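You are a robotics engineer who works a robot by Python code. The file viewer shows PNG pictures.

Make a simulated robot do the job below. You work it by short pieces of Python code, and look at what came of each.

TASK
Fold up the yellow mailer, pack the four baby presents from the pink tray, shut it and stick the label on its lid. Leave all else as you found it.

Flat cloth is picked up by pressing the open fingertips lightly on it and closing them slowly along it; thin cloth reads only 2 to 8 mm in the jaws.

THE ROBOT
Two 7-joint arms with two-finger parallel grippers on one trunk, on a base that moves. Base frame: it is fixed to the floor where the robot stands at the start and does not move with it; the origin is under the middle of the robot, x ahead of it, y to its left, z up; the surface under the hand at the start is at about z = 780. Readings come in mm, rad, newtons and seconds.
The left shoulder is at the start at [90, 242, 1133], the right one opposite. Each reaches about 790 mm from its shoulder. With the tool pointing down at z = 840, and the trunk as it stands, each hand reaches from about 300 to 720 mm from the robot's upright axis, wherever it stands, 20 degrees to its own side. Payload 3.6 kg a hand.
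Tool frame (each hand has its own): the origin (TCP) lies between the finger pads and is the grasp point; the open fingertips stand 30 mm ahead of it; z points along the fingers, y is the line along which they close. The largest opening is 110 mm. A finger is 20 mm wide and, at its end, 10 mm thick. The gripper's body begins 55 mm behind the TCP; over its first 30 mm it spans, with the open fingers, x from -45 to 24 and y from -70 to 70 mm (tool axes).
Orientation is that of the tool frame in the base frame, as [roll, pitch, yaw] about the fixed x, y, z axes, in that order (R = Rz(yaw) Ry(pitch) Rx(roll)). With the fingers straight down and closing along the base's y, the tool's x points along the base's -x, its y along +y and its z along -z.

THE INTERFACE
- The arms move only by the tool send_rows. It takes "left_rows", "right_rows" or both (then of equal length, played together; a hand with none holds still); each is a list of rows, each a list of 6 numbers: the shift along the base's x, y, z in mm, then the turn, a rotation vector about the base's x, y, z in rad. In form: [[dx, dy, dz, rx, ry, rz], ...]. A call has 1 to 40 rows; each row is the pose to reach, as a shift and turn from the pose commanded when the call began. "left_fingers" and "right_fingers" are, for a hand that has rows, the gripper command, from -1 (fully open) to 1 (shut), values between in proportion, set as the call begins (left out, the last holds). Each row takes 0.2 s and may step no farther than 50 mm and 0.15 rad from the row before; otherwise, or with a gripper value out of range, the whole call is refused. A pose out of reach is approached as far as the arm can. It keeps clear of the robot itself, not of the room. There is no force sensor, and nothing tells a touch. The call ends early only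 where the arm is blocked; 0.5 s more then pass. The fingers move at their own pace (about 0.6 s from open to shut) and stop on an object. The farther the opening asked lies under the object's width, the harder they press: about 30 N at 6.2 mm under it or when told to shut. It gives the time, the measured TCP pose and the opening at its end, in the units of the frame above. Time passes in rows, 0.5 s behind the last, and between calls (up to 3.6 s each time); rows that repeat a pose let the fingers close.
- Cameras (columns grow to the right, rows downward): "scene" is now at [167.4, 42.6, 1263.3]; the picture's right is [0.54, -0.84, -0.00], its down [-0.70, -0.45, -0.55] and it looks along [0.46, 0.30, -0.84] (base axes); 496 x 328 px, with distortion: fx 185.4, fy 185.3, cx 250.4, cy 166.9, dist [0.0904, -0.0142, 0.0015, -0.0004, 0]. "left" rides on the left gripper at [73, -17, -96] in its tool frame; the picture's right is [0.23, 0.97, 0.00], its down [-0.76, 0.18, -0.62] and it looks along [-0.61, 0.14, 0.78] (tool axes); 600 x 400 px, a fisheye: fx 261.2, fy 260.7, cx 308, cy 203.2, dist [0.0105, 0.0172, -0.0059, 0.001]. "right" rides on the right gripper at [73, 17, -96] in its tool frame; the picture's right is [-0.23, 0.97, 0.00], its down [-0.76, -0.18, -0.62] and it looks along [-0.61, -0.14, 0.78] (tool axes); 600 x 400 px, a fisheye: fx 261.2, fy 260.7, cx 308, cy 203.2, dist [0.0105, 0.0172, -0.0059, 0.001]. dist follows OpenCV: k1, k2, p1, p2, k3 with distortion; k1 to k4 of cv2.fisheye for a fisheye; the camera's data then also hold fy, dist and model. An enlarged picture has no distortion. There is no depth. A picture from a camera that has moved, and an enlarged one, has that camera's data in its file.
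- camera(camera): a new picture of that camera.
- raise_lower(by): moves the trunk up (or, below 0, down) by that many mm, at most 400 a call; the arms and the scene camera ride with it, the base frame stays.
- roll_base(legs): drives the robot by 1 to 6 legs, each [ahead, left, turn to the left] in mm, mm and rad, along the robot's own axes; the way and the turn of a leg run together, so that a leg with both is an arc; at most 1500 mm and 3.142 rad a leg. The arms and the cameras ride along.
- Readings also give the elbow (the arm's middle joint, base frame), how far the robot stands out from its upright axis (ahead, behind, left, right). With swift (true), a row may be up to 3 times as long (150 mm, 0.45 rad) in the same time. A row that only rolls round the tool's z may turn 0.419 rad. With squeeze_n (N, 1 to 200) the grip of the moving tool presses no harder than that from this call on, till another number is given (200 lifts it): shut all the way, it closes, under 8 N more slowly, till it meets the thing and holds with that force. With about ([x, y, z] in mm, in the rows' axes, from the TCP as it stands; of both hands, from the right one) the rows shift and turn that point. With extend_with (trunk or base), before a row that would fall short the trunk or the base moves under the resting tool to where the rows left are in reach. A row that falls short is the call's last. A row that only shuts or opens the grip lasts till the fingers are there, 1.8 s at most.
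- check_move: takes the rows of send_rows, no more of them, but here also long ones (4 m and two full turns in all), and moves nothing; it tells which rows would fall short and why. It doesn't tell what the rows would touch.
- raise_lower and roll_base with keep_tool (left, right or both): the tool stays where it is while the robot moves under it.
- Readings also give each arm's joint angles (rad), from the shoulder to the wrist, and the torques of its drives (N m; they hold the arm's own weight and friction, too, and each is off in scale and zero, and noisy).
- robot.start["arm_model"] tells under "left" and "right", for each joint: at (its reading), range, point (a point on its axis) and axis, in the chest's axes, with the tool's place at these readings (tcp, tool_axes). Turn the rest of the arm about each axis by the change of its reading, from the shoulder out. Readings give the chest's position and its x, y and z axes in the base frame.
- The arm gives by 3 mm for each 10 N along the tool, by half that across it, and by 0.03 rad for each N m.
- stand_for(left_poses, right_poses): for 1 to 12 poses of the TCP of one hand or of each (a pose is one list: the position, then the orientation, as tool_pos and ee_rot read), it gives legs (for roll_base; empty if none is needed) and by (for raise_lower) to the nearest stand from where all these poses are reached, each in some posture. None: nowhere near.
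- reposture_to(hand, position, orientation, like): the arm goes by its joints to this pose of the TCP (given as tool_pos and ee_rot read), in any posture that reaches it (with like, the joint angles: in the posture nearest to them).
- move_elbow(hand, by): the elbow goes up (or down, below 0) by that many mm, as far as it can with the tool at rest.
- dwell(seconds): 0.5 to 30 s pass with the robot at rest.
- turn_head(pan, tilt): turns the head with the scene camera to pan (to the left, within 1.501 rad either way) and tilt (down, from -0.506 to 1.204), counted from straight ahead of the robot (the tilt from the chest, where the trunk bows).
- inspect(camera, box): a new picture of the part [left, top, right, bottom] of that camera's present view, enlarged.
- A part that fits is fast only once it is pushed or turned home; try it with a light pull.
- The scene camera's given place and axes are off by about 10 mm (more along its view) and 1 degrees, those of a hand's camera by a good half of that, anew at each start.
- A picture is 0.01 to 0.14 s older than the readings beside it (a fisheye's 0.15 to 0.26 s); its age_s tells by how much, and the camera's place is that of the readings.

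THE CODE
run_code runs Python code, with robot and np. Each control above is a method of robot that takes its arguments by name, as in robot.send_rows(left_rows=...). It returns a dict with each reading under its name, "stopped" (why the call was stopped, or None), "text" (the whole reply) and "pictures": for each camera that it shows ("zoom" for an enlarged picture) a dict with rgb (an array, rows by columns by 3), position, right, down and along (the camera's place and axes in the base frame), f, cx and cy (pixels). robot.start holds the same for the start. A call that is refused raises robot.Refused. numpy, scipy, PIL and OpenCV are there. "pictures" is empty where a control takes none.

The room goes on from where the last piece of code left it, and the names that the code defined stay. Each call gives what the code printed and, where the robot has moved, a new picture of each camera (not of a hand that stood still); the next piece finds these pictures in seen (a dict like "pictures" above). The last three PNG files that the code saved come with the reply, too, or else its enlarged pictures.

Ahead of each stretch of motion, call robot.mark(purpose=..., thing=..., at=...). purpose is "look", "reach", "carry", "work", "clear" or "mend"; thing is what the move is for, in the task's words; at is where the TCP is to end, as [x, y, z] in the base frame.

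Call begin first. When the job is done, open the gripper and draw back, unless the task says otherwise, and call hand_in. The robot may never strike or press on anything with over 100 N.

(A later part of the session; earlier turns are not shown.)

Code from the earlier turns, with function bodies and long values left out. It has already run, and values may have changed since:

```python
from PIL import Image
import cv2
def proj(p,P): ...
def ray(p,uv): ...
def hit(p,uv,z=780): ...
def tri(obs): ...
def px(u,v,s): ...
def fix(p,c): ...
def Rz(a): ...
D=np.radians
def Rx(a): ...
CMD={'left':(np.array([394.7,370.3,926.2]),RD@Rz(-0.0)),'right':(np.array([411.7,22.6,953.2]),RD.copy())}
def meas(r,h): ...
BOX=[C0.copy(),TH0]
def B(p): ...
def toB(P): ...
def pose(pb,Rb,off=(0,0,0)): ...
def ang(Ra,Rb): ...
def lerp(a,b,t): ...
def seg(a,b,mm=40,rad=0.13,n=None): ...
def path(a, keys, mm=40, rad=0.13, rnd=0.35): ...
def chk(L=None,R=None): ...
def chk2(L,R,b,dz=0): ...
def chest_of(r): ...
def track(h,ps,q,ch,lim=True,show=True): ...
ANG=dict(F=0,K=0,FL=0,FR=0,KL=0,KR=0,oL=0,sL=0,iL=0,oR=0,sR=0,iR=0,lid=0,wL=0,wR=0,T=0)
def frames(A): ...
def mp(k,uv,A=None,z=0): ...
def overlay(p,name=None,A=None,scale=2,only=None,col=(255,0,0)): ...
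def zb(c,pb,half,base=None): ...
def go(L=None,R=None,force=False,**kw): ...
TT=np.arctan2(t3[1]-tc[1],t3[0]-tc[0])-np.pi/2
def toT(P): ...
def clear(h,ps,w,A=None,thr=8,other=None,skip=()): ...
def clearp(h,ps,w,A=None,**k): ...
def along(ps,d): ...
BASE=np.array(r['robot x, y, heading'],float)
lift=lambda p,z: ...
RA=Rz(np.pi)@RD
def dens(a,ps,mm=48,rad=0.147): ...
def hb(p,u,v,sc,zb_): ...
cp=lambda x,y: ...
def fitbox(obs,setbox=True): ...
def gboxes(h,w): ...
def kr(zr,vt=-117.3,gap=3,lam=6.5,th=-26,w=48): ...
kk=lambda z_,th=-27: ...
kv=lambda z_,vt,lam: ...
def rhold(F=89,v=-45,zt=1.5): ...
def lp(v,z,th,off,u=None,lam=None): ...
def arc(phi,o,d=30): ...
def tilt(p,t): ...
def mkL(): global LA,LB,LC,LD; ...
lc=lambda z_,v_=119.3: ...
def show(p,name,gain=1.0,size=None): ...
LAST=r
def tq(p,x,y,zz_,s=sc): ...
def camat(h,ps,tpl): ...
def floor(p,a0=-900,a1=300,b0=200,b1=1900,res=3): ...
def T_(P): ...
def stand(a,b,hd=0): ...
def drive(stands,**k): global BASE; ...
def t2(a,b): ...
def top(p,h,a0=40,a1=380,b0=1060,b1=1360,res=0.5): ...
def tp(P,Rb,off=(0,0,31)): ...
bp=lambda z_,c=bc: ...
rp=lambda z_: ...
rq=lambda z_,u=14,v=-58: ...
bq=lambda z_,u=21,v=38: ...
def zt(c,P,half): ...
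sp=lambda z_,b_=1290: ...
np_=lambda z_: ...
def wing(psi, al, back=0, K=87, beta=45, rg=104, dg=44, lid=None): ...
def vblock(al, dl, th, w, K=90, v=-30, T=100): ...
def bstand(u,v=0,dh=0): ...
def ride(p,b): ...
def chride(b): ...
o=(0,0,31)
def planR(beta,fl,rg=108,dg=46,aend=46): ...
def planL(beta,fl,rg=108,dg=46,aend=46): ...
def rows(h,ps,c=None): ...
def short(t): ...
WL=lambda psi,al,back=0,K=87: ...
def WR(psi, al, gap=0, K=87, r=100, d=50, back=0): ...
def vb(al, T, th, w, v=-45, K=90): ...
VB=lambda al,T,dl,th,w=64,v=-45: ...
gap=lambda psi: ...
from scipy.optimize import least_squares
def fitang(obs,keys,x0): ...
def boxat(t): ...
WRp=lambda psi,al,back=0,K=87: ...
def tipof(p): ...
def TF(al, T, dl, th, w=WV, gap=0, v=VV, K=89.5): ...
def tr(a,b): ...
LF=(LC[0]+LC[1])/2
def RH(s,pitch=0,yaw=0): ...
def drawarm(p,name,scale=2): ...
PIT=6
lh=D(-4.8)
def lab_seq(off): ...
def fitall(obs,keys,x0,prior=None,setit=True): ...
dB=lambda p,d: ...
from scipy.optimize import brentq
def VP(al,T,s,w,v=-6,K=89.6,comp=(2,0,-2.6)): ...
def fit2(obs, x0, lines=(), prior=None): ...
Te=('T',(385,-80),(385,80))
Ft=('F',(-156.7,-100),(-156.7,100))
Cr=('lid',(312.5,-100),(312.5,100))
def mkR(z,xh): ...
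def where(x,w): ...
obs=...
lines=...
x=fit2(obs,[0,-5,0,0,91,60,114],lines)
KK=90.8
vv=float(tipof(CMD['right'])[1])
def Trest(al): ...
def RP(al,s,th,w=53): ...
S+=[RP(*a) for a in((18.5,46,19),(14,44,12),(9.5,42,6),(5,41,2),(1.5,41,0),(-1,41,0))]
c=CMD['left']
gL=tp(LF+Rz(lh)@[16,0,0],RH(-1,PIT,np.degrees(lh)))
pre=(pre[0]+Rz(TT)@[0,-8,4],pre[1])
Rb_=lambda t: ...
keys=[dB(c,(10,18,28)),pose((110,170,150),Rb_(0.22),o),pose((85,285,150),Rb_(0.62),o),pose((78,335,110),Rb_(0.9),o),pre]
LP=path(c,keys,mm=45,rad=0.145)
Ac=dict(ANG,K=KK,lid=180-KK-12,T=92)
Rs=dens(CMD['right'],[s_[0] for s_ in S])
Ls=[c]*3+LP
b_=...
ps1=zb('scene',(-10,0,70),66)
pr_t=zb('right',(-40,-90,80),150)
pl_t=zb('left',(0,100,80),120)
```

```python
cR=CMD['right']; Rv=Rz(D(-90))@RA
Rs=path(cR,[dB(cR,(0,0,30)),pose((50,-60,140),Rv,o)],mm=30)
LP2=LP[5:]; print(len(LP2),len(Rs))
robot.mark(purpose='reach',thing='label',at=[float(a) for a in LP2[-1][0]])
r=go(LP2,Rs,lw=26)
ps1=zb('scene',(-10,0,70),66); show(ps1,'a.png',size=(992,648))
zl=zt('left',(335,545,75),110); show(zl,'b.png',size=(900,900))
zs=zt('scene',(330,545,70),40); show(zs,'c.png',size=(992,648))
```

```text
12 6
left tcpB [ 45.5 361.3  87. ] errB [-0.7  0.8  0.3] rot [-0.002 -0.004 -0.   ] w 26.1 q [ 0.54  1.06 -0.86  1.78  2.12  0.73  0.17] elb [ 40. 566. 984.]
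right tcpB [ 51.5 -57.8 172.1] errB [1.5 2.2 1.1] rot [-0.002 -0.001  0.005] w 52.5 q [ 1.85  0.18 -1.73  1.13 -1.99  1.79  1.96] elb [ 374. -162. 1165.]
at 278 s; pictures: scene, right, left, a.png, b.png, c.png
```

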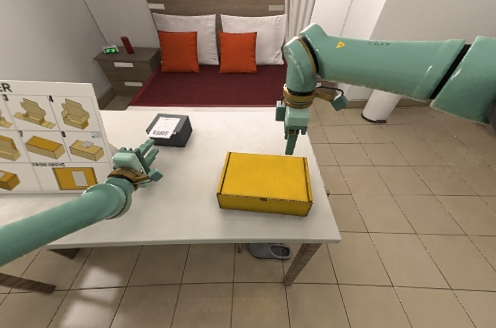

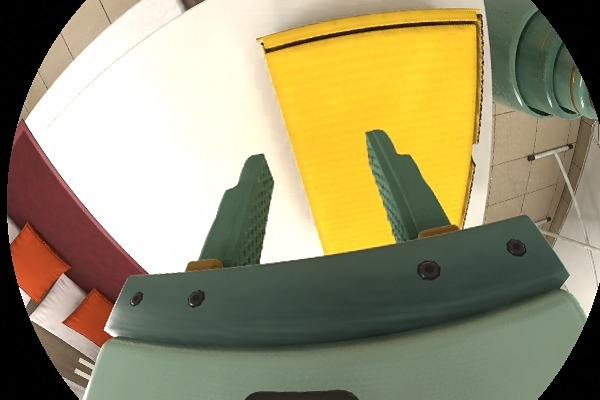

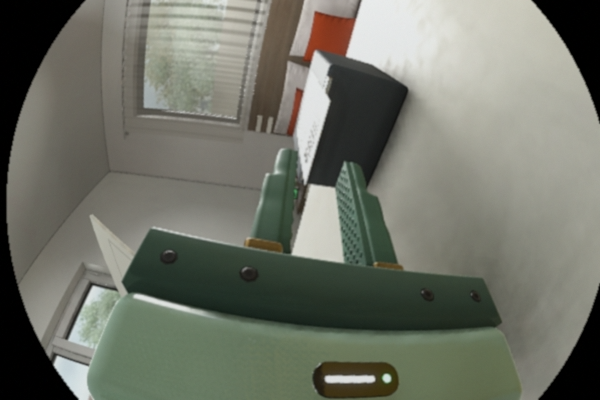

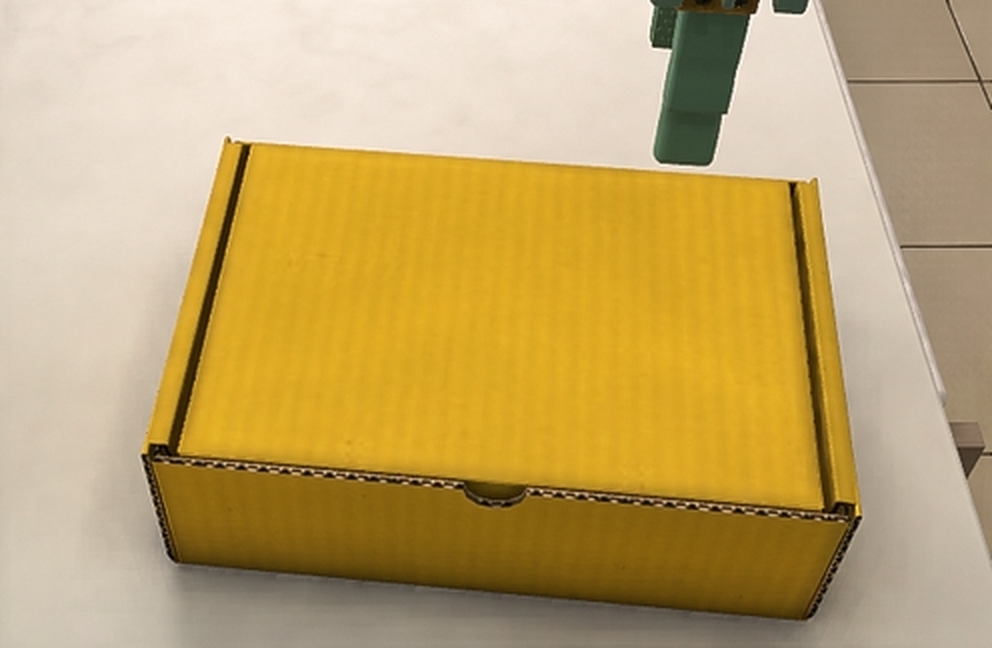

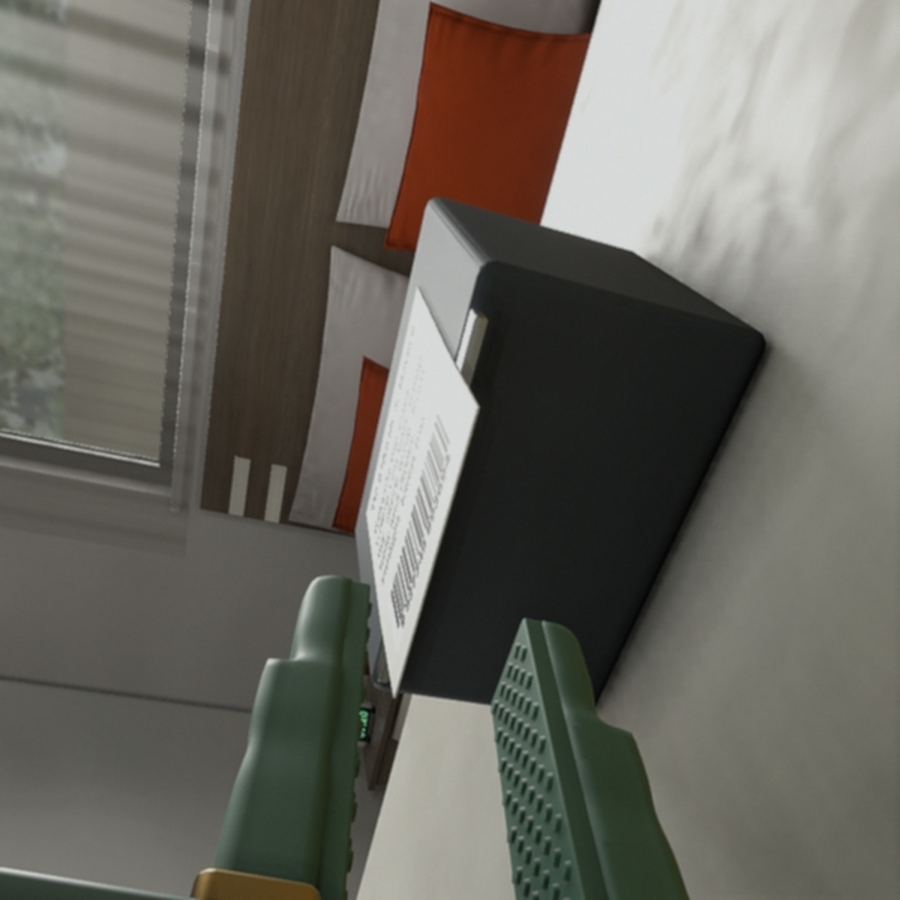

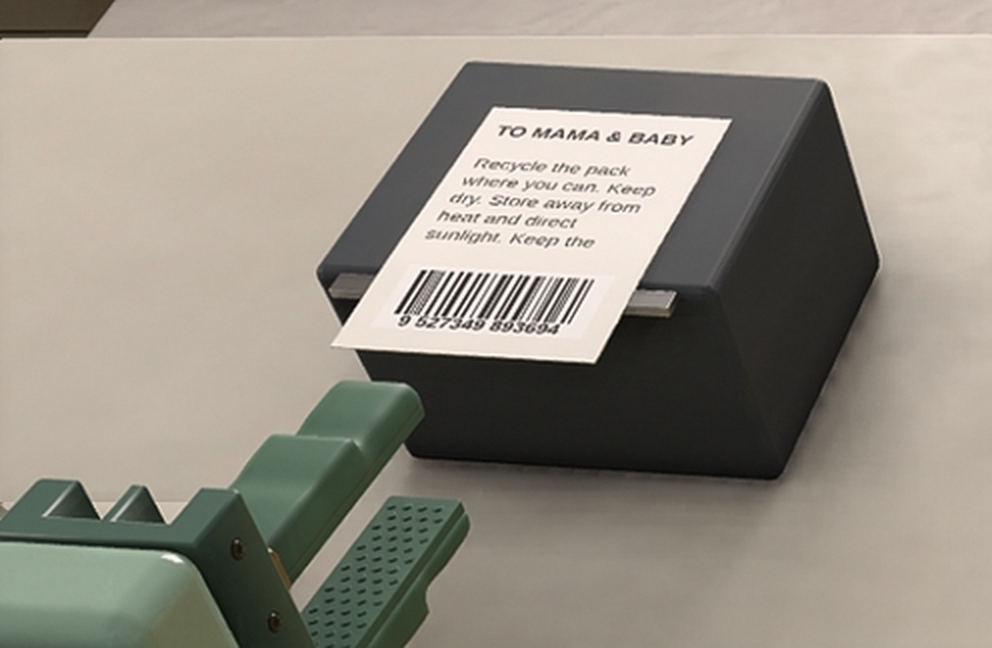

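```python
LC=[]
for n,a,b in (('FL',(330,346),(395,696)),('FR',(597,363),(479,406)),('BR',(731,119),(418,286)),('BL',(493,107),(366,515)),('plate R',(670,316),(487,318))):
    t=tr(a,b); print(n,toT(t[0]).round(1),np.round(t[1],1)); LC.append(toT(t[0]))
LC=np.array(LC); print('sides',[np.linalg.norm(LC[i]-LC[(i+1)%4]).round(1) for i in range(4)])
ax=(LC[2]+LC[3]-LC[0]-LC[1]); print('heading',np.degrees(np.arctan2(ax[1],ax[0])),np.degrees(np.arctan2(*(LC[0]-LC[1])[[1,0]]))-90,'front mid',((LC[0]+LC[1])/2).round(1))
fitbox([(ps1,176,562,2,(-80,124,-1)),(ps1,808,619,2,(-80,-124,-1)),(ps1,142,455,2,(-80,124.5,79)),(ps1,861,517,2,(-80,-124.5,79)),(ps1,228,137,2,(80,124,79)),(ps1,815,178,2,(80,-124,79))])
pr_t=zb('right',(0,-70,78),170); overlay(pr_t,'a.png',scale=1.5,only=('lid','oR','F'))
overlay(ps1,'b.png',scale=2,only=('lid','F'))
```

```text
FL [312.5 581.9  79.5] [0.5 0.5]
FR [308.6 509.5  78. ] [1.8 1.8]
BR [422.7 501.   78.2] [1.7 1.7]
BL [426.5 574.7  79.1] [1.8 1.8]
plate R [332.  496.3  75.5] [1.7 1.7]
sides [np.float64(72.5), np.float64(114.4), np.float64(73.9), np.float64(114.2)]
heading -3.954945780434644 -3.0802097255240994 front mid [310.6 545.7  78.8]
centre [474.5 124.2] deg 7.1 res [[-1.4, 1.3], [-1.3, -0.8], [0.9, 0.2], [1.2, -1.1], [0.3, 1.0], [0.3, -0.6]]
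at 278 s; pictures: a.png, b.png
```

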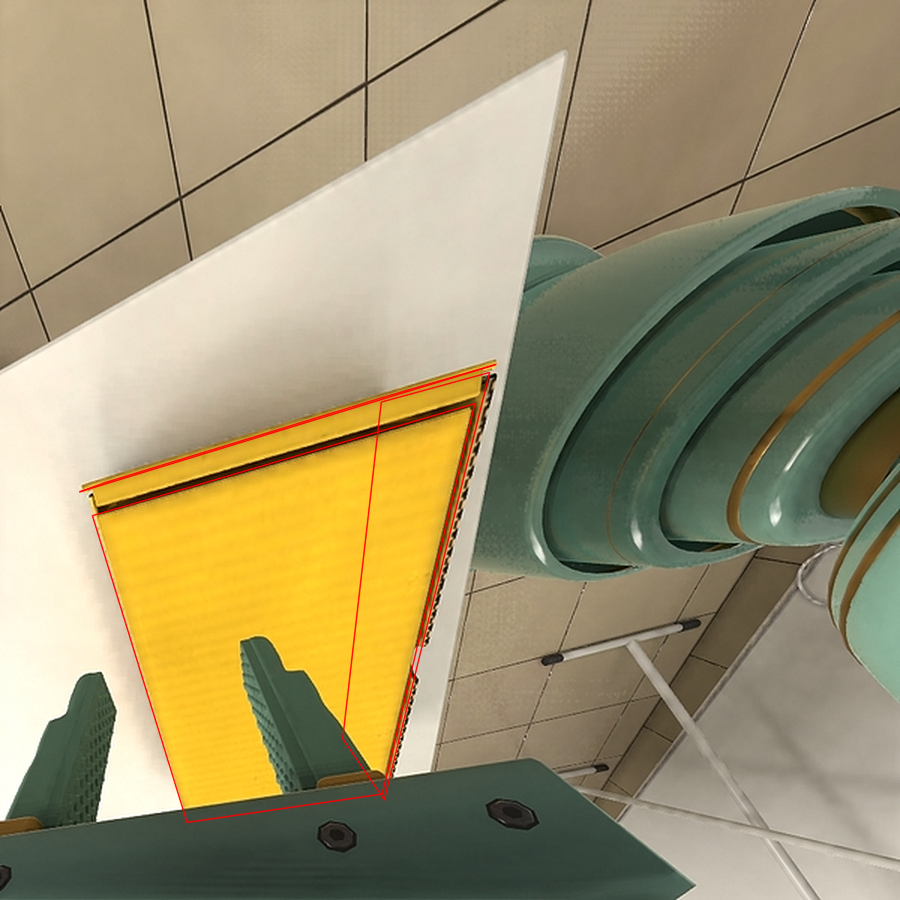

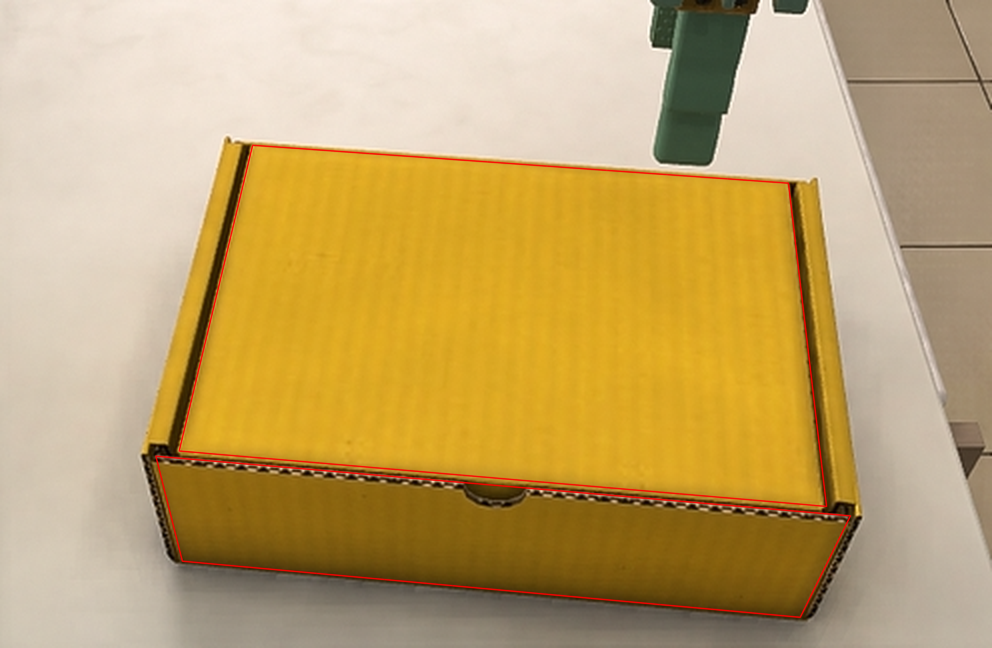

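```python
t=tr((780,478),(764,342)); print('disp foot',toT(t[0]).round(1),t[1])
LF=np.array([312.3,546.3,77.0]); lh=D(-4.3)
gL=tp(LF+Rz(lh)@[15,0,0],RH(-1,2.5,np.degrees(lh)))
Ls=path(CMD['left'],[along(gL,-30),gL],mm=25)
clearp('left',Ls,26,thr=20)
robot.mark(purpose='reach',thing='label',at=[float(a) for a in gL[0]])
r=go(Ls,None)
zl=zt('left',(330,545,77),90); show(zl,'a.png',size=(900,900))
zs=zt('scene',(330,545,70),40); show(zs,'b.png',size=(992,648))
```

```text
disp foot [344.8 487.8   3.5] [2.686039155174616, 2.685937990084024]
left tcpB [109.1 369.   75. ] errB [-1.3 -0.  -1.3] rot [ 0.003  0.005 -0.004] w 26.1 q [ 0.65  0.87 -0.83  1.49  1.98  0.56  0.32] elb [ 78. 536. 959.]
at 279 s; pictures: scene, left, a.png, b.png
```

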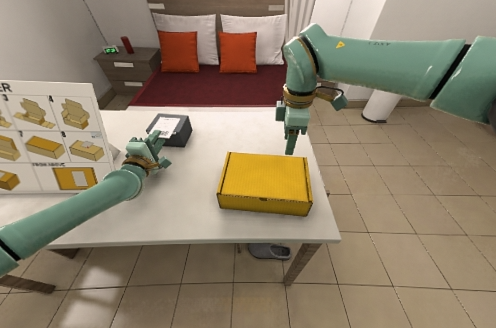

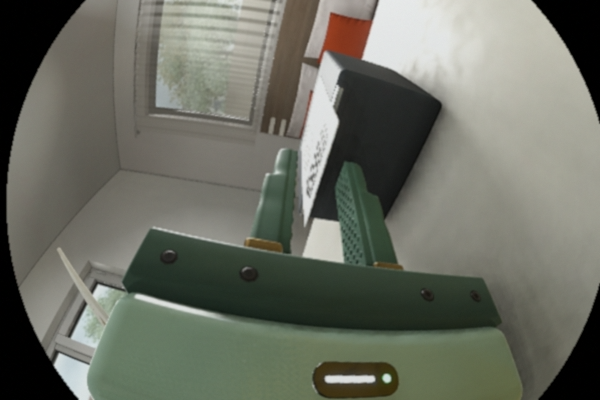

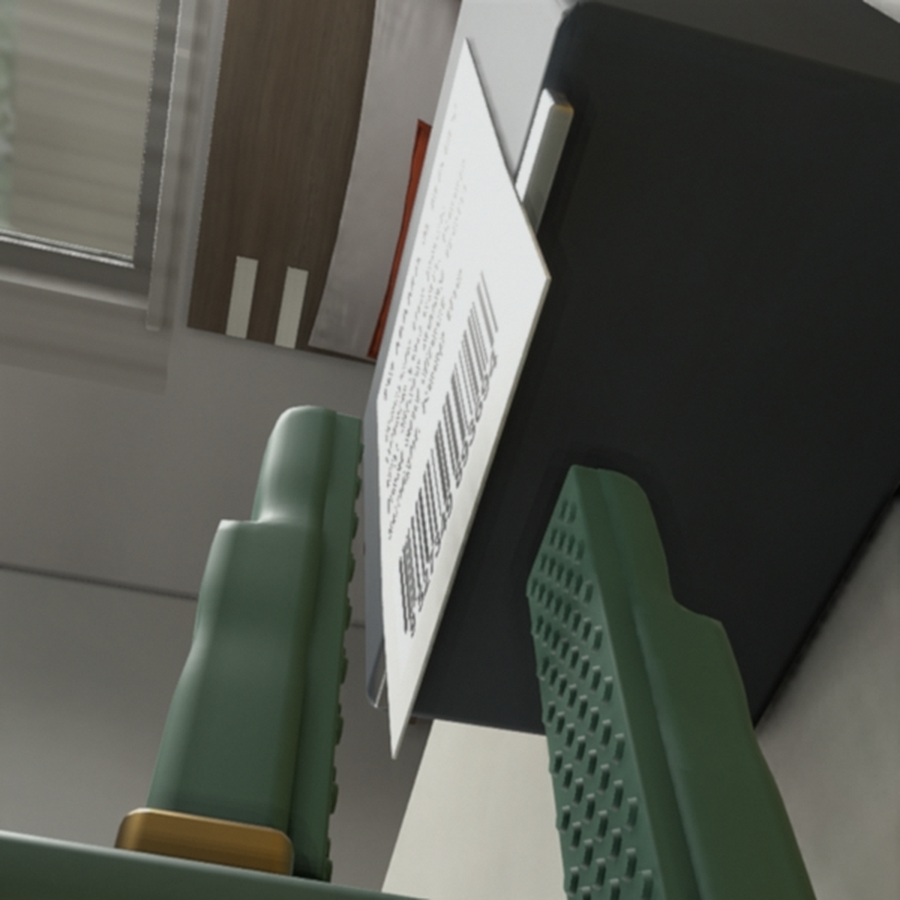

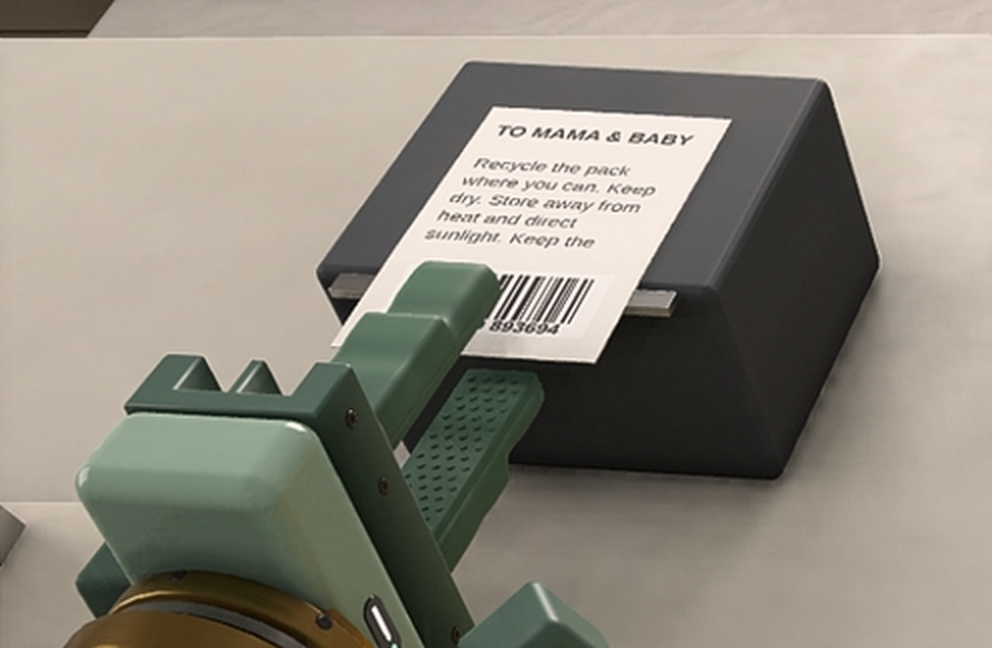

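```python
m=meas(LAST,'left'); toTool=lambda X:(X-m[0])@m[1]
pts=[(395,757),(549,278),(467,39),(376,402)]; Lm=np.array([(0,37.8,0),(0,-37.8,0),(114,-37.8,0),(114,37.8,0)])
def f(x):
    P=T_(x[:3])+Lm@Rz(TT+x[3]).T; return np.concatenate([np.cross(P[i]-zl['position'],ray(zl,px(*pts[i],1.5))[0]) for i in range(4)])
s=least_squares(f,[312,546,77,lh]); print(s.x[:3].round(1),np.degrees(s.x[3]),s.fun.round(1)); print('front mid in tool',toTool(T_(s.x[:3])).round(1))
for nm,uv in(('upper near',(361,416)),('lower near',(572,465)),('lower far',(528,592))):
    d=ray(zl,px(*uv,1.5))[0]@m[1]; c0=toTool(zl['position']); t=((10 if 'near' in nm else -10)-c0[0])/d[0]; print(nm,(c0+t*d).round(1))
print(m[1].round(2))
```

```text
[320.7 550.3  75. ] -4.528349423805764 [-0.3  0.2 -0.3 -0.1  0.4  0.2  0.  -0.1 -0.1  0.4 -0.6  0.2]
front mid in tool [-4.7  0.9 25.5]
upper near [ 10.  -15.1  28.7]
lower near [10.  11.8 28.2]
lower far [-10.   12.3  28.1]
[[ 0.14 -0.05  0.99]
 [-0.99 -0.    0.14]
 [-0.   -1.   -0.05]]
at 279 s; pictures: none, as the robot has not moved
```

```python
for n,a,b in (('FL',(330,346),(395,757)),('FR',(597,363),(549,278)),('BR',(731,119),(467,39)),('BL',(493,107),(376,402)),('lower near',(527,373),(572,465)),('lower far',(467,369),(528,592)),('plate',(670,308),(557,108))):
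    t=tr(a,b); print(n,toT(t[0]).round(1),toTool(t[0]).round(1),np.round(t[1],1))
```

```text
FL [317.9 584.1  75.7] [-38.2   0.5  19.9] [1. 1.]
FR [309.8 509.8  76.1] [36.5 -0.  17.8] [0.9 0.9]
BR [425.8 502.   75.3] [ 35.1  -4.8 133.9] [1. 1.]
BL [429.3 575.3  76.6] [-38.2  -5.7 131.6] [0.5 0.5]
lower near [318.2 534.2  65. ] [11.6 10.8 24.7] [0.2 0.2]
lower far [320.3 552.9  64.4] [-7.2 11.4 25.4] [0.7 0.7]
plate [336.1 497.6  74.4] [46.6  0.4 45. ] [1.2 1.2]
at 279 s; pictures: none, as the robot has not moved
```

```python
g2=along(CMD['left'],10.5); g2=(g2[0]+Rz(TT)@[0,2,-0.8],g2[1])
r=go([g2],None)
robot.mark(purpose='carry',thing='label',at=[float(a) for a in lift(along(g2,-12),16)[0]])
r=go([g2,g2,lift(along(g2,-2),4),lift(along(g2,-6),10),lift(along(g2,-12),16)],None,lw=0)
zl=zt('left',(350,545,85),100); show(zl,'a.png',size=(900,900))
zs=zt('scene',(330,545,75),40); show(zs,'b.png',size=(992,648))
```

```text
left tcpB [119.9 371.1  75.8] errB [-0.8 -0.2  0.7] rot [ 0.003  0.005 -0.004] w 26.1 q [ 0.68  0.85 -0.83  1.44  1.97  0.53  0.35] elb [ 89. 531. 955.]
left tcpB [109.  371.1  90.6] errB [ 0.3  0.2 -1. ] rot [-0.     0.004 -0.004] w 0.2 q [ 0.67  0.91 -0.84  1.54  2.06  0.58  0.26] elb [ 78. 542. 965.]
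at 282 s; pictures: scene, left, a.png, b.png
```

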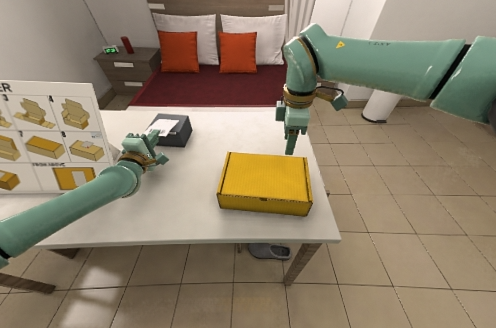

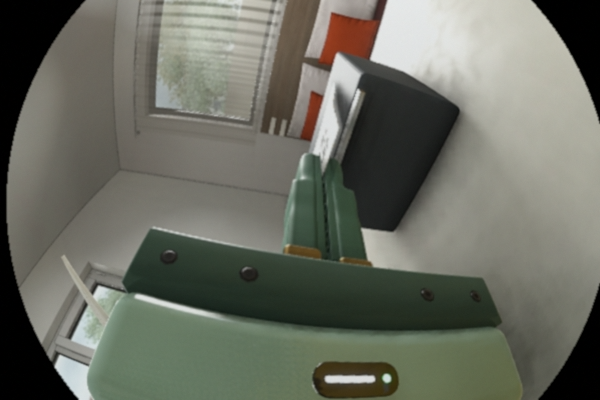

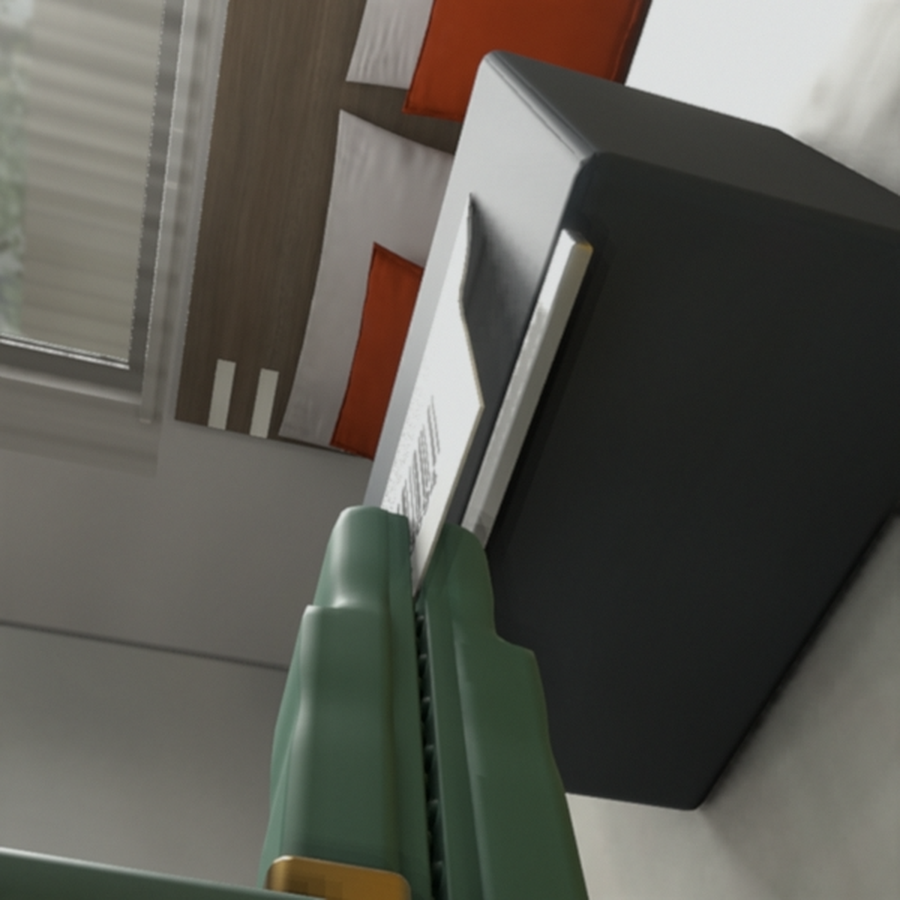

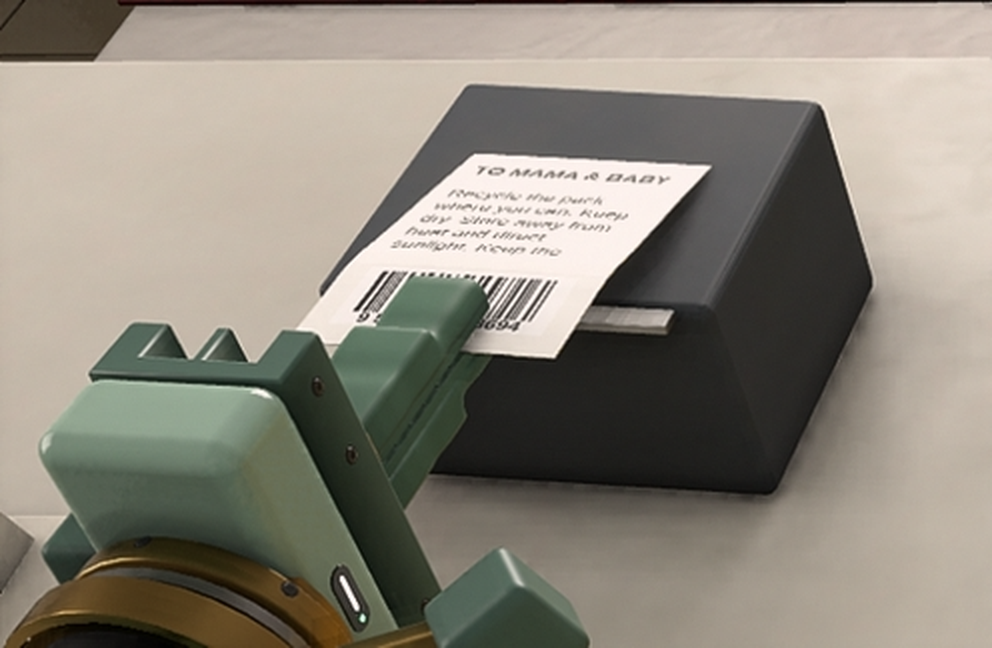

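```python
c=CMD['left']; print(tipof(c).round())
Ls=path(c,[pose((112,355,145),RH(-1,1,0.5),o),pose((-10,190,165),RH(-1,0,0),o)],mm=34)
clearp('left',Ls,0,thr=25); print(len(Ls))
robot.mark(purpose='carry',thing='label',at=[float(a) for a in pose((-40,-20,95),RH(-1,8),o)[0]])
r=go(Ls,None)
zl=zb('left',(35,190,150),110); show(zl,'a.png',size=(900,900))
zs=zb('scene',(20,190,150),45); show(zs,'b.png',size=(992,648))
```

```text
[140. 372.  90.]
8
left tcpB [-40.5 193.2 165.2] errB [0.5 3.2 0.2] rot [0.003 0.001 0.004] w 0.2 q [ 0.5   0.83 -0.96  2.31  1.97  1.36 -0.54] elb [ 56. 522. 929.]
at 284 s; pictures: scene, left, a.png, b.png
```

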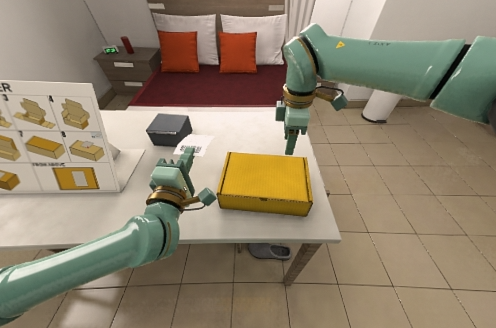

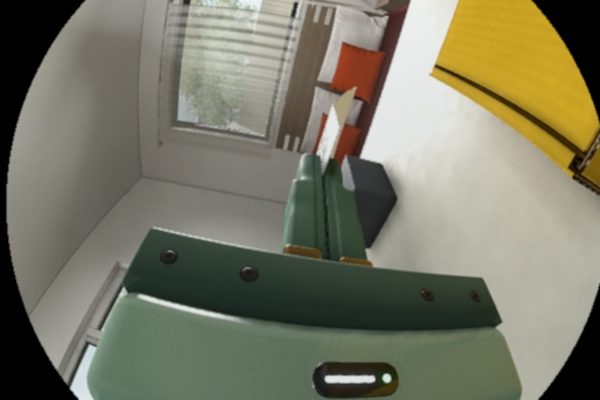

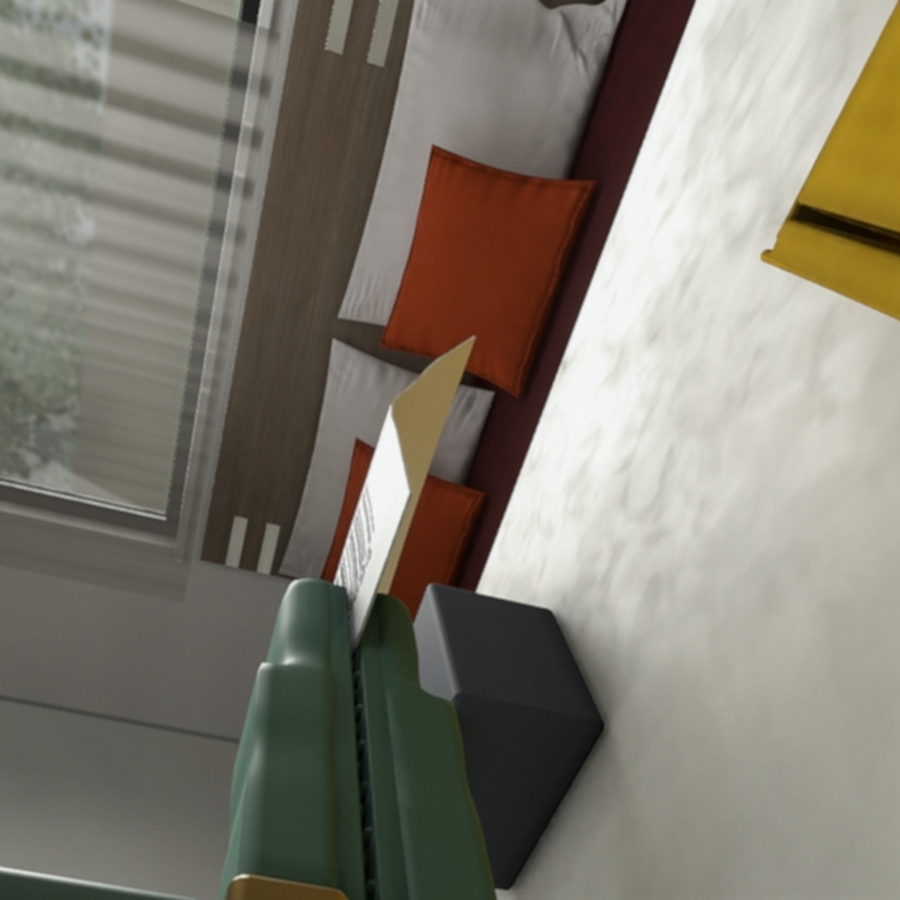

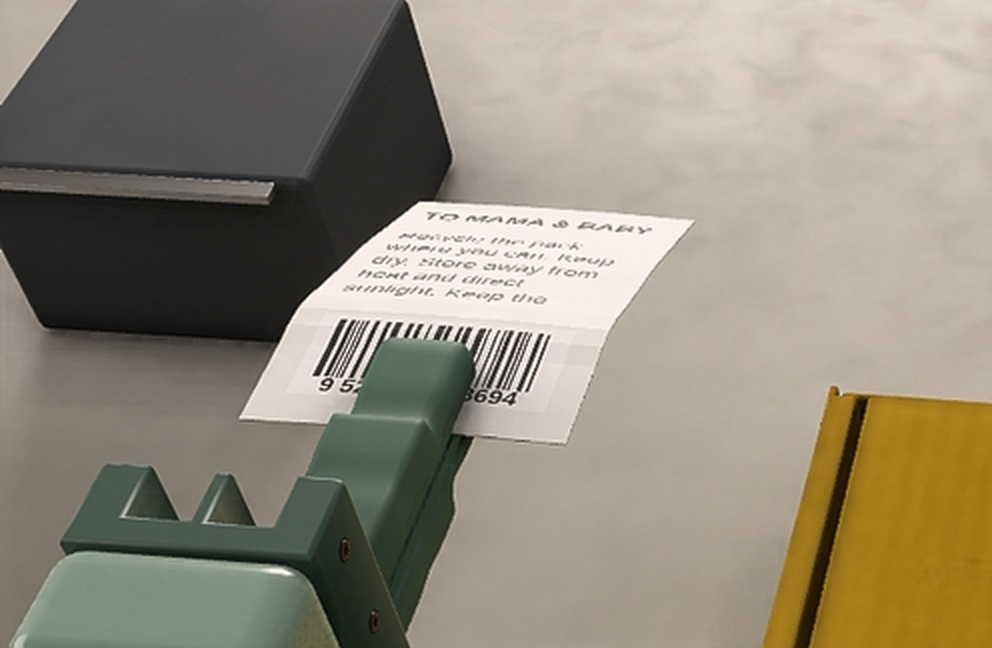

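```python
m=meas(LAST,'left'); toTool=lambda X:(X-m[0])@m[1]
for n,a,b in (('FR',(567,444),(411,493)),('J1R',(612,326),(391,407)),('J2R',(655,264),(430,363)),('BR',(695,220),(474,336))):
    t=tr(a,b); print(n,toB(t[0]).round(1),toTool(t[0]).round(1),np.round(t[1],1))
zt_=m[0][2]
for n,a,dz in (('FL',(239,419),0),('FR',(567,444),0),('J1L',(295,307),0),('J1R',(612,326),0),('BL',(418,202),-22),('BR',(695,220),-22),('tipL',(385,340),10),('tipR',(465,345),10)):
    X=hit(zs,px(*a,2),zt_+dz)[0]; print(n,toTool(X).round(1))
z=fix(robot.inspect(camera='scene',box=[45,155,111,199])['pictures']['zoom'],'scene'); show(z,'a.png',size=(992,int(2*z['rgb'].shape[0]))); zc=z; print(z['rgb'].shape)
```

```text
FR [-33.4 155.4 166.9] [37.8 -1.8  6.9] [0.9 0.9]
J1R [  6.1 156.2 166.2] [37.3 -1.1 46.5] [1.6 1.6]
J2R [ 41.2 156.  155.4] [37.5  9.6 81.5] [1.6 1.6]
BR [ 76.7 156.1 140.5] [ 37.7  24.5 117.1] [1.5 1.5]
FL [-37.6   0.1   9.3]
FR [38.  -0.1  8.6]
J1L [-38.    0.1  46.9]
J1R [38.5 -0.2 47.6]
BL [-34.7  22.  113.8]
BR [ 40.5  21.7 113.5]
tipL [ -7.2 -10.   27.5]
tipR [ 11.4 -10.1  27.6]
(324, 496, 3)
at 284 s; pictures: a.png
```

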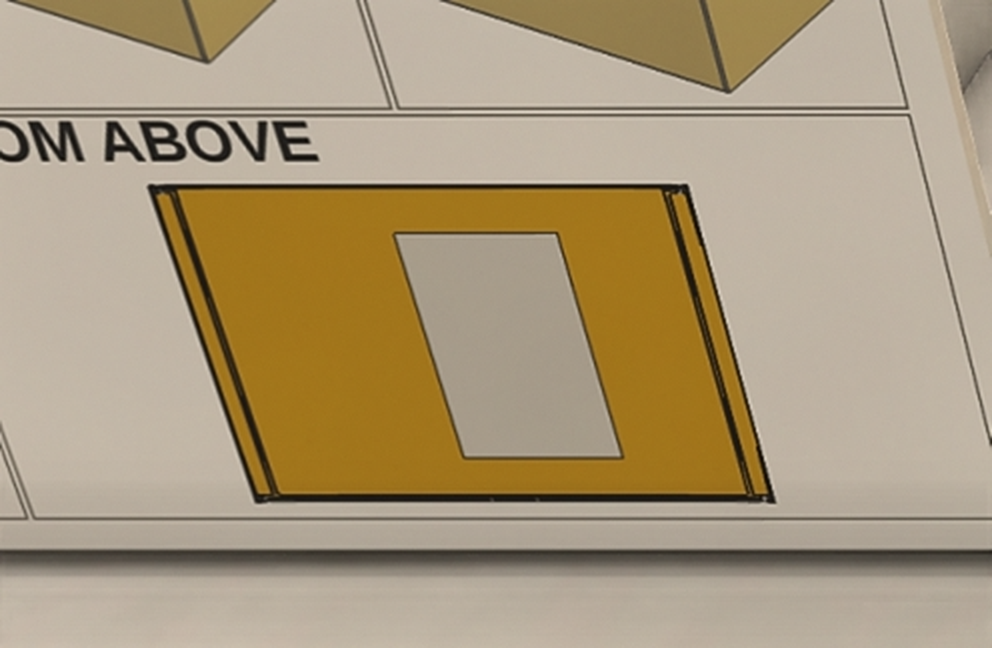

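```python
H=cv2.getPerspectiveTransform(np.float32([(149,185),(689,185),(775,502),(256,502)]),np.float32([(80,124.5),(80,-124.5),(-80.5,-124.5),(-80.5,124.5)]))
Lt=cv2.perspectiveTransform(np.float32([[(394,233),(558,233),(623,458),(464,458)]]),H)[0]; print(Lt.round(1),Lt.mean(0).round(1))
VL=float(Lt.mean(0)[1]); UL=float(Lt.mean(0)[0])
ZL=78.3   # lid's top
def LPose(uf,z,pitch,v=None):
    # label's near edge (tool z=8.5) at u=uf, height z
    return pose((uf,VL if v is None else v,z),RH(-1,pitch),(0,0,8.5))
for pit,z in((4,112),(4,100),(6,94),(8,94),(10,94),(12,94)):
    q=LPose(-56,z,pit); print(pit,z,'tip',tipof(q).round(1),clear('left',q,0,thr=12),clear('left',q,5,thr=12),short(chk2([LPose(-56,135,2),q,along(q,-26)],None,BASE)))
```

```text
[[ 56.5  18.4]
 [ 56.5 -57.7]
 [-57.5 -57.7]
 [-57.5  18.2]] [ -0.5 -19.7]
4 112 tip [-33.6 -19.7 110.4] [] [] OK
4 100 tip [-33.6 -19.7  98.4] [('F', 'fin+', 9.0), ('lid', 'fin+', 6.0), ('T', 'fin+', 7.4)] [('F', 'fin+', 6.5), ('lid', 'fin+', 3.5), ('T', 'fin+', 4.9)] OK
6 94 tip [-33.6 -19.7  91.6] [('F', 'fin+', 3.8), ('lid', 'fin+', 0.0), ('T', 'fin+', 2.1)] [('F', 'fin+', 1.3), ('lid', 'fin+', -1.9), ('T', 'fin+', -0.4)] OK
8 94 tip [-33.7 -19.7  90.9] [('F', 'fin+', 4.5), ('lid', 'fin+', 0.0), ('T', 'fin+', 2.7)] [('F', 'fin+', 2.0), ('lid', 'fin+', -1.8), ('T', 'fin+', 0.2)] OK
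10 94 tip [-33.8 -19.7  90.1] [('F', 'fin+', 5.3), ('lid', 'fin+', -0.0), ('T', 'fin+', 3.3)] [('F', 'fin+', 2.8), ('lid', 'fin+', -1.7), ('T', 'fin+', 0.8)] OK
12 94 tip [-34.  -19.7  89.3] [('F', 'fin+', 6.0), ('lid', 'fin+', 0.2), ('T', 'fin+', 3.9)] [('F', 'fin+', 3.5), ('lid', 'tip+', -1.7), ('T', 'fin+', 1.4)] OK
at 284 s; pictures: scene
```

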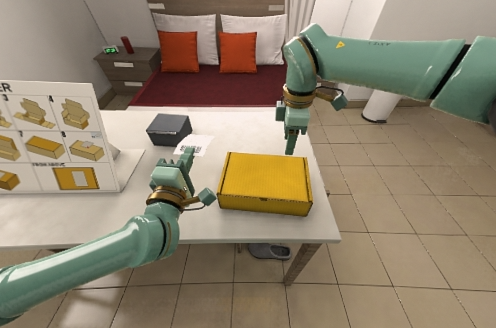

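```python
c=CMD['left']; hov=LPose(-52,113,0.5,VL-1.0)
Ls=path(c,[LPose(-50,138,0,45),hov],mm=32)
Rw=pose((40,-42,138),Rv,o); Rs=[CMD['right']]*2+seg(CMD['right'],Rw,n=3)
clearp('left',Ls,0,thr=15,other=(Rw,0)); print(len(Ls)); chk(Ls,Rs)
robot.mark(purpose='carry',thing='label',at=[float(a) for a in LPose(-55.3,94,10)[0]])
r=go(Ls,Rs,rw=0)
def drawlab(p,name,scale,z=77.5):
    im=overlay(p,None,scale=scale,only=('lid',))
    P=np.array([B((a,b,z)) for a,b in list(Lt)+[Lt[0]]]); P=np.concatenate([np.linspace(P[i],P[i+1],10) for i in range(4)]); uv=(proj(p,P)+.5)*scale-.5
    cv2.polylines(im,[(uv*16).astype(np.int32)],False,(0,0,255),1,cv2.LINE_AA,4); Image.fromarray(im).save(name)
zs=zb('scene',(0,-10,85),55); drawlab(zs,'a.png',2)
zr=zb('right',(0,-30,85),130); drawlab(zr,'b.png',1.5)
zl=zb('left',(10,-20,85),110); drawlab(zl,'c.png',1.5)
```

```text
7
every row is in reach
left tcpB [-59.1 -18.9 111.5] errB [ 1.4  1.8 -1.5] rot [ 0.001 -0.002 -0.002] w 0.1 q [ 0.48  0.14 -1.18  1.86  1.57  1.49 -0.72] elb [ 99. 327. 845.]
right tcpB [ 40.5 -40.8 169.7] errB [0.5 1.2 0.7] rot [-0.002 -0.001  0.004] w 0.0 q [ 1.84  0.16 -1.72  1.18 -2.    1.79  2.03] elb [ 373. -160. 1165.]
at 286 s; pictures: scene, right, left, a.png, b.png, c.png
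```

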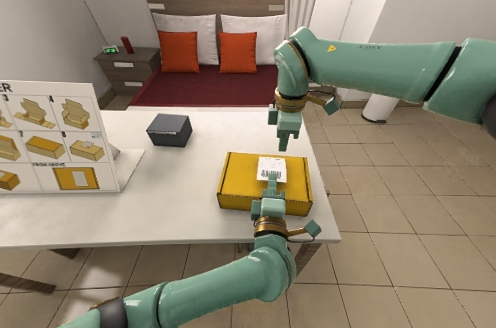

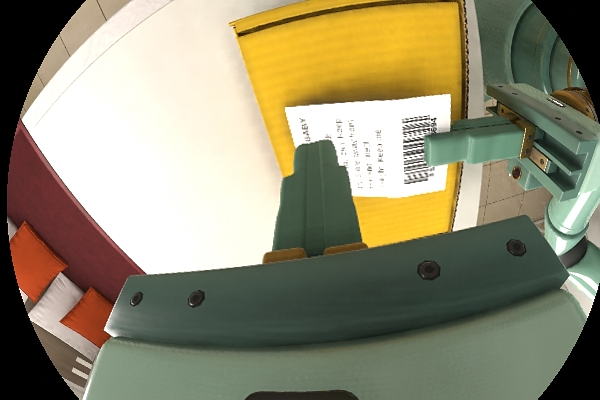

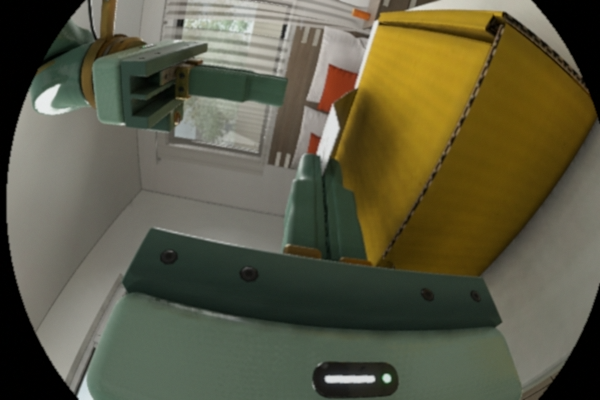

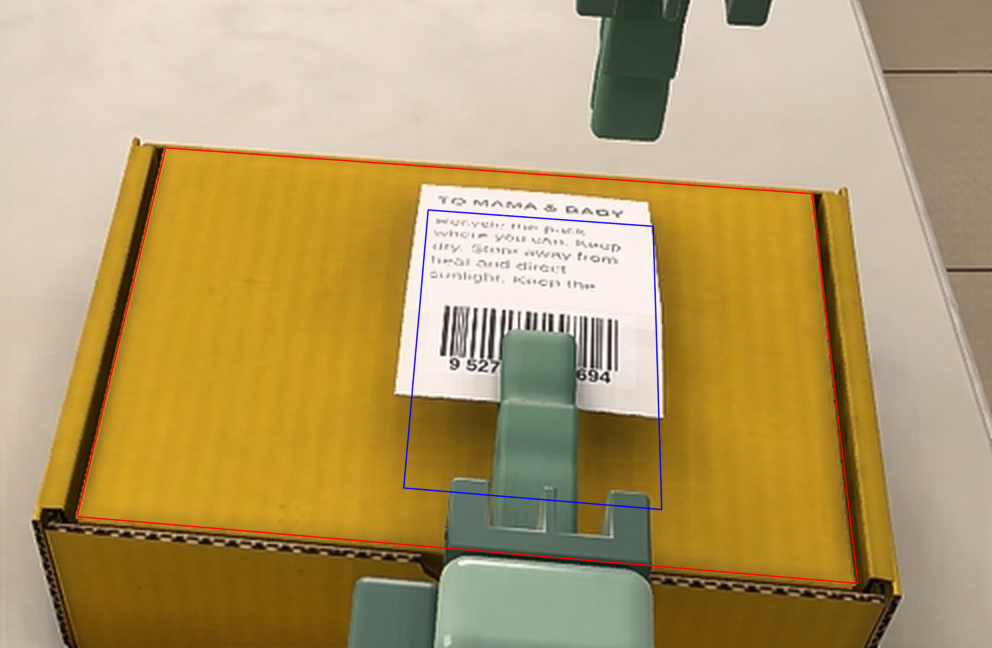

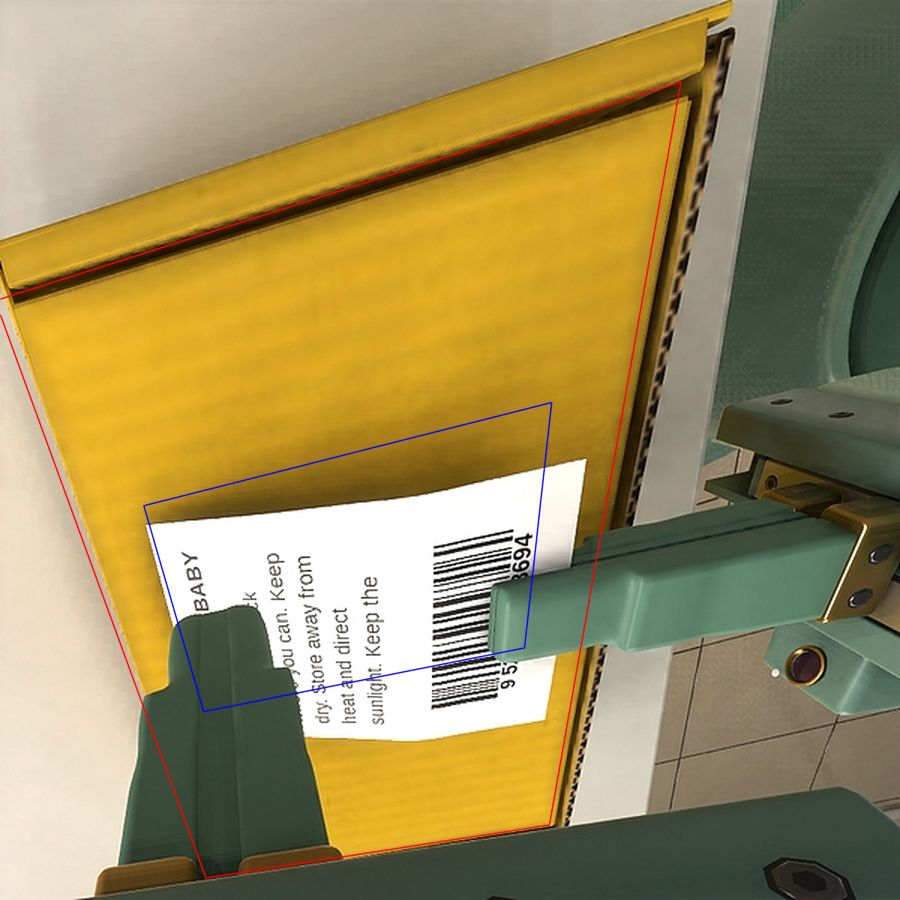

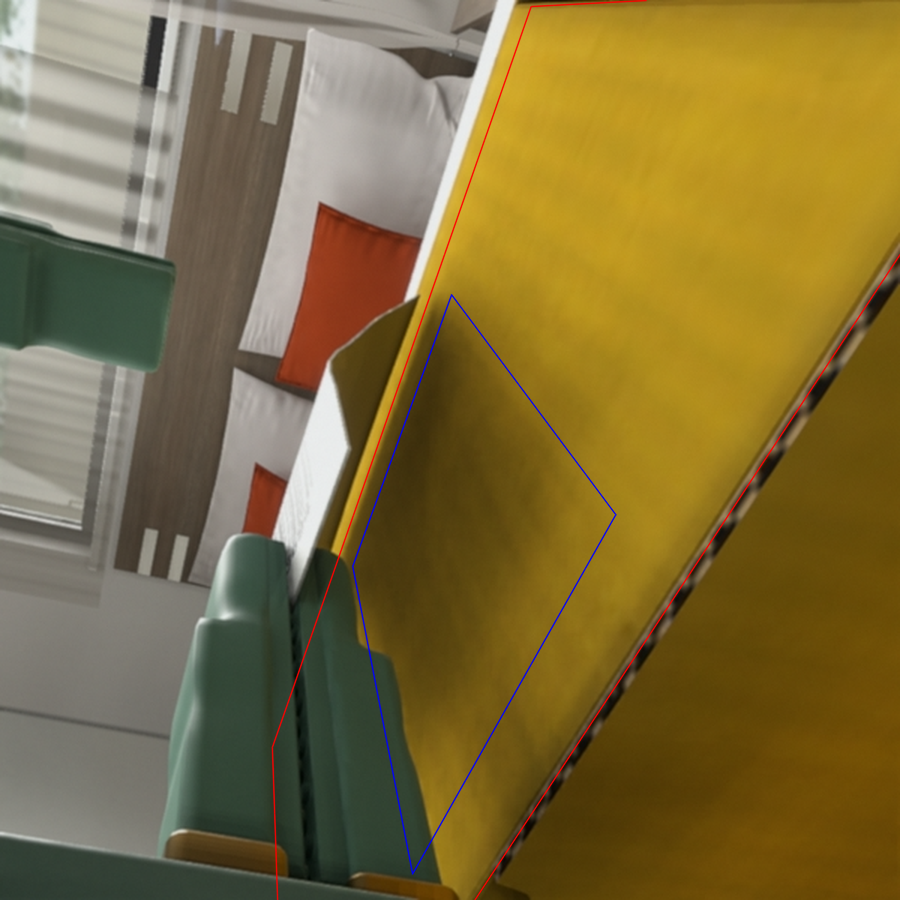

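```python
def t3(a,b,c=None):
    ob=[(zs,px(*a,2)),(zr,px(*b,1.5))]+([(zl,px(*c,1.5))] if c else []); t=tri(ob); return toB(t[0]).round(1),np.round(t[1],1)
print('FR',t3((664,417),(586,459),(350,447)),'FL',t3((395,394),(546,720)),'BR',t3((650,201),(146,524),(419,295)))
print('lid FR',t3((856,584),(690,99)),'lid FL',t3((78,517),(553,826)),'lid BR',t3((813,194),(14,305)))
for n,a,z in(('FL',(395,394),111.5),('FR',(664,417),111.5),('BL',(422,184),87),('BR',(650,201),87)): print(n,hb(zs,*a,2,z))
```

```text
FR (array([-50. , -54.1, 112.8]), array([0.6, 0.9, 1.4])) FL (array([-50.1,  22. , 113. ]), array([0.1, 0.1])) BR (array([ 56.9, -55.3,  86.2]), array([1.9, 1.2, 1.5]))
lid FR (array([ -78.3, -110.3,   79.3]), array([1.1, 1.1])) lid FL (array([-77.7, 111.8,  78.6]), array([0.2, 0.2])) lid BR (array([  71.8, -110.8,   83.1]), array([0.5, 0.5]))
FL [-48.9  22.2 111.5]
FR [-49.5 -53.7 111.5]
BL [59.1 20.9 87. ]
BR [ 58.8 -55.5  87. ]
at 286 s; pictures: none, as the robot has not moved
```

```python
def LP_(uf,z,pit): return pose((uf,-23.9,z),RH(-1,pit,0.5),(0,0,8.5))
Ls=[LP_(-54,109,0.5),LP_(-54.8,104,1.5),LP_(-56.2,99.5,5.5),LP_(-57.6,94.6,10)]
Rs=seg(CMD['right'],pose((39,-21,96),Rv,o),n=4)
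chk(Ls,Rs)
r=go(Ls,Rs)
zs=zb('scene',(0,-10,85),55); drawlab(zs,'a.png',2)
zr=zb('right',(0,-30,85),150); drawlab(zr,'b.png',1.5)
zl=zb('left',(10,-20,85),110); drawlab(zl,'c.png',1.5)
```

```text
every row is in reach
left tcpB [-66.1 -23.   96.3] errB [-0.2  1.   0.3] rot [ 0.    -0.    -0.005] w 0.2 q [ 0.46  0.1  -1.15  1.9   1.7   1.56 -0.86] elb [ 92. 318. 843.]
right tcpB [ 38.7 -19.5 129.1] errB [-0.3  1.5  2.1] rot [-0.003  0.002  0.004] w 0.0 q [ 1.76  0.09 -1.73  1.11 -2.02  1.73  2.07] elb [ 372. -136. 1139.]
at 287 s; pictures: scene, right, left, a.png, b.png, c.png
```

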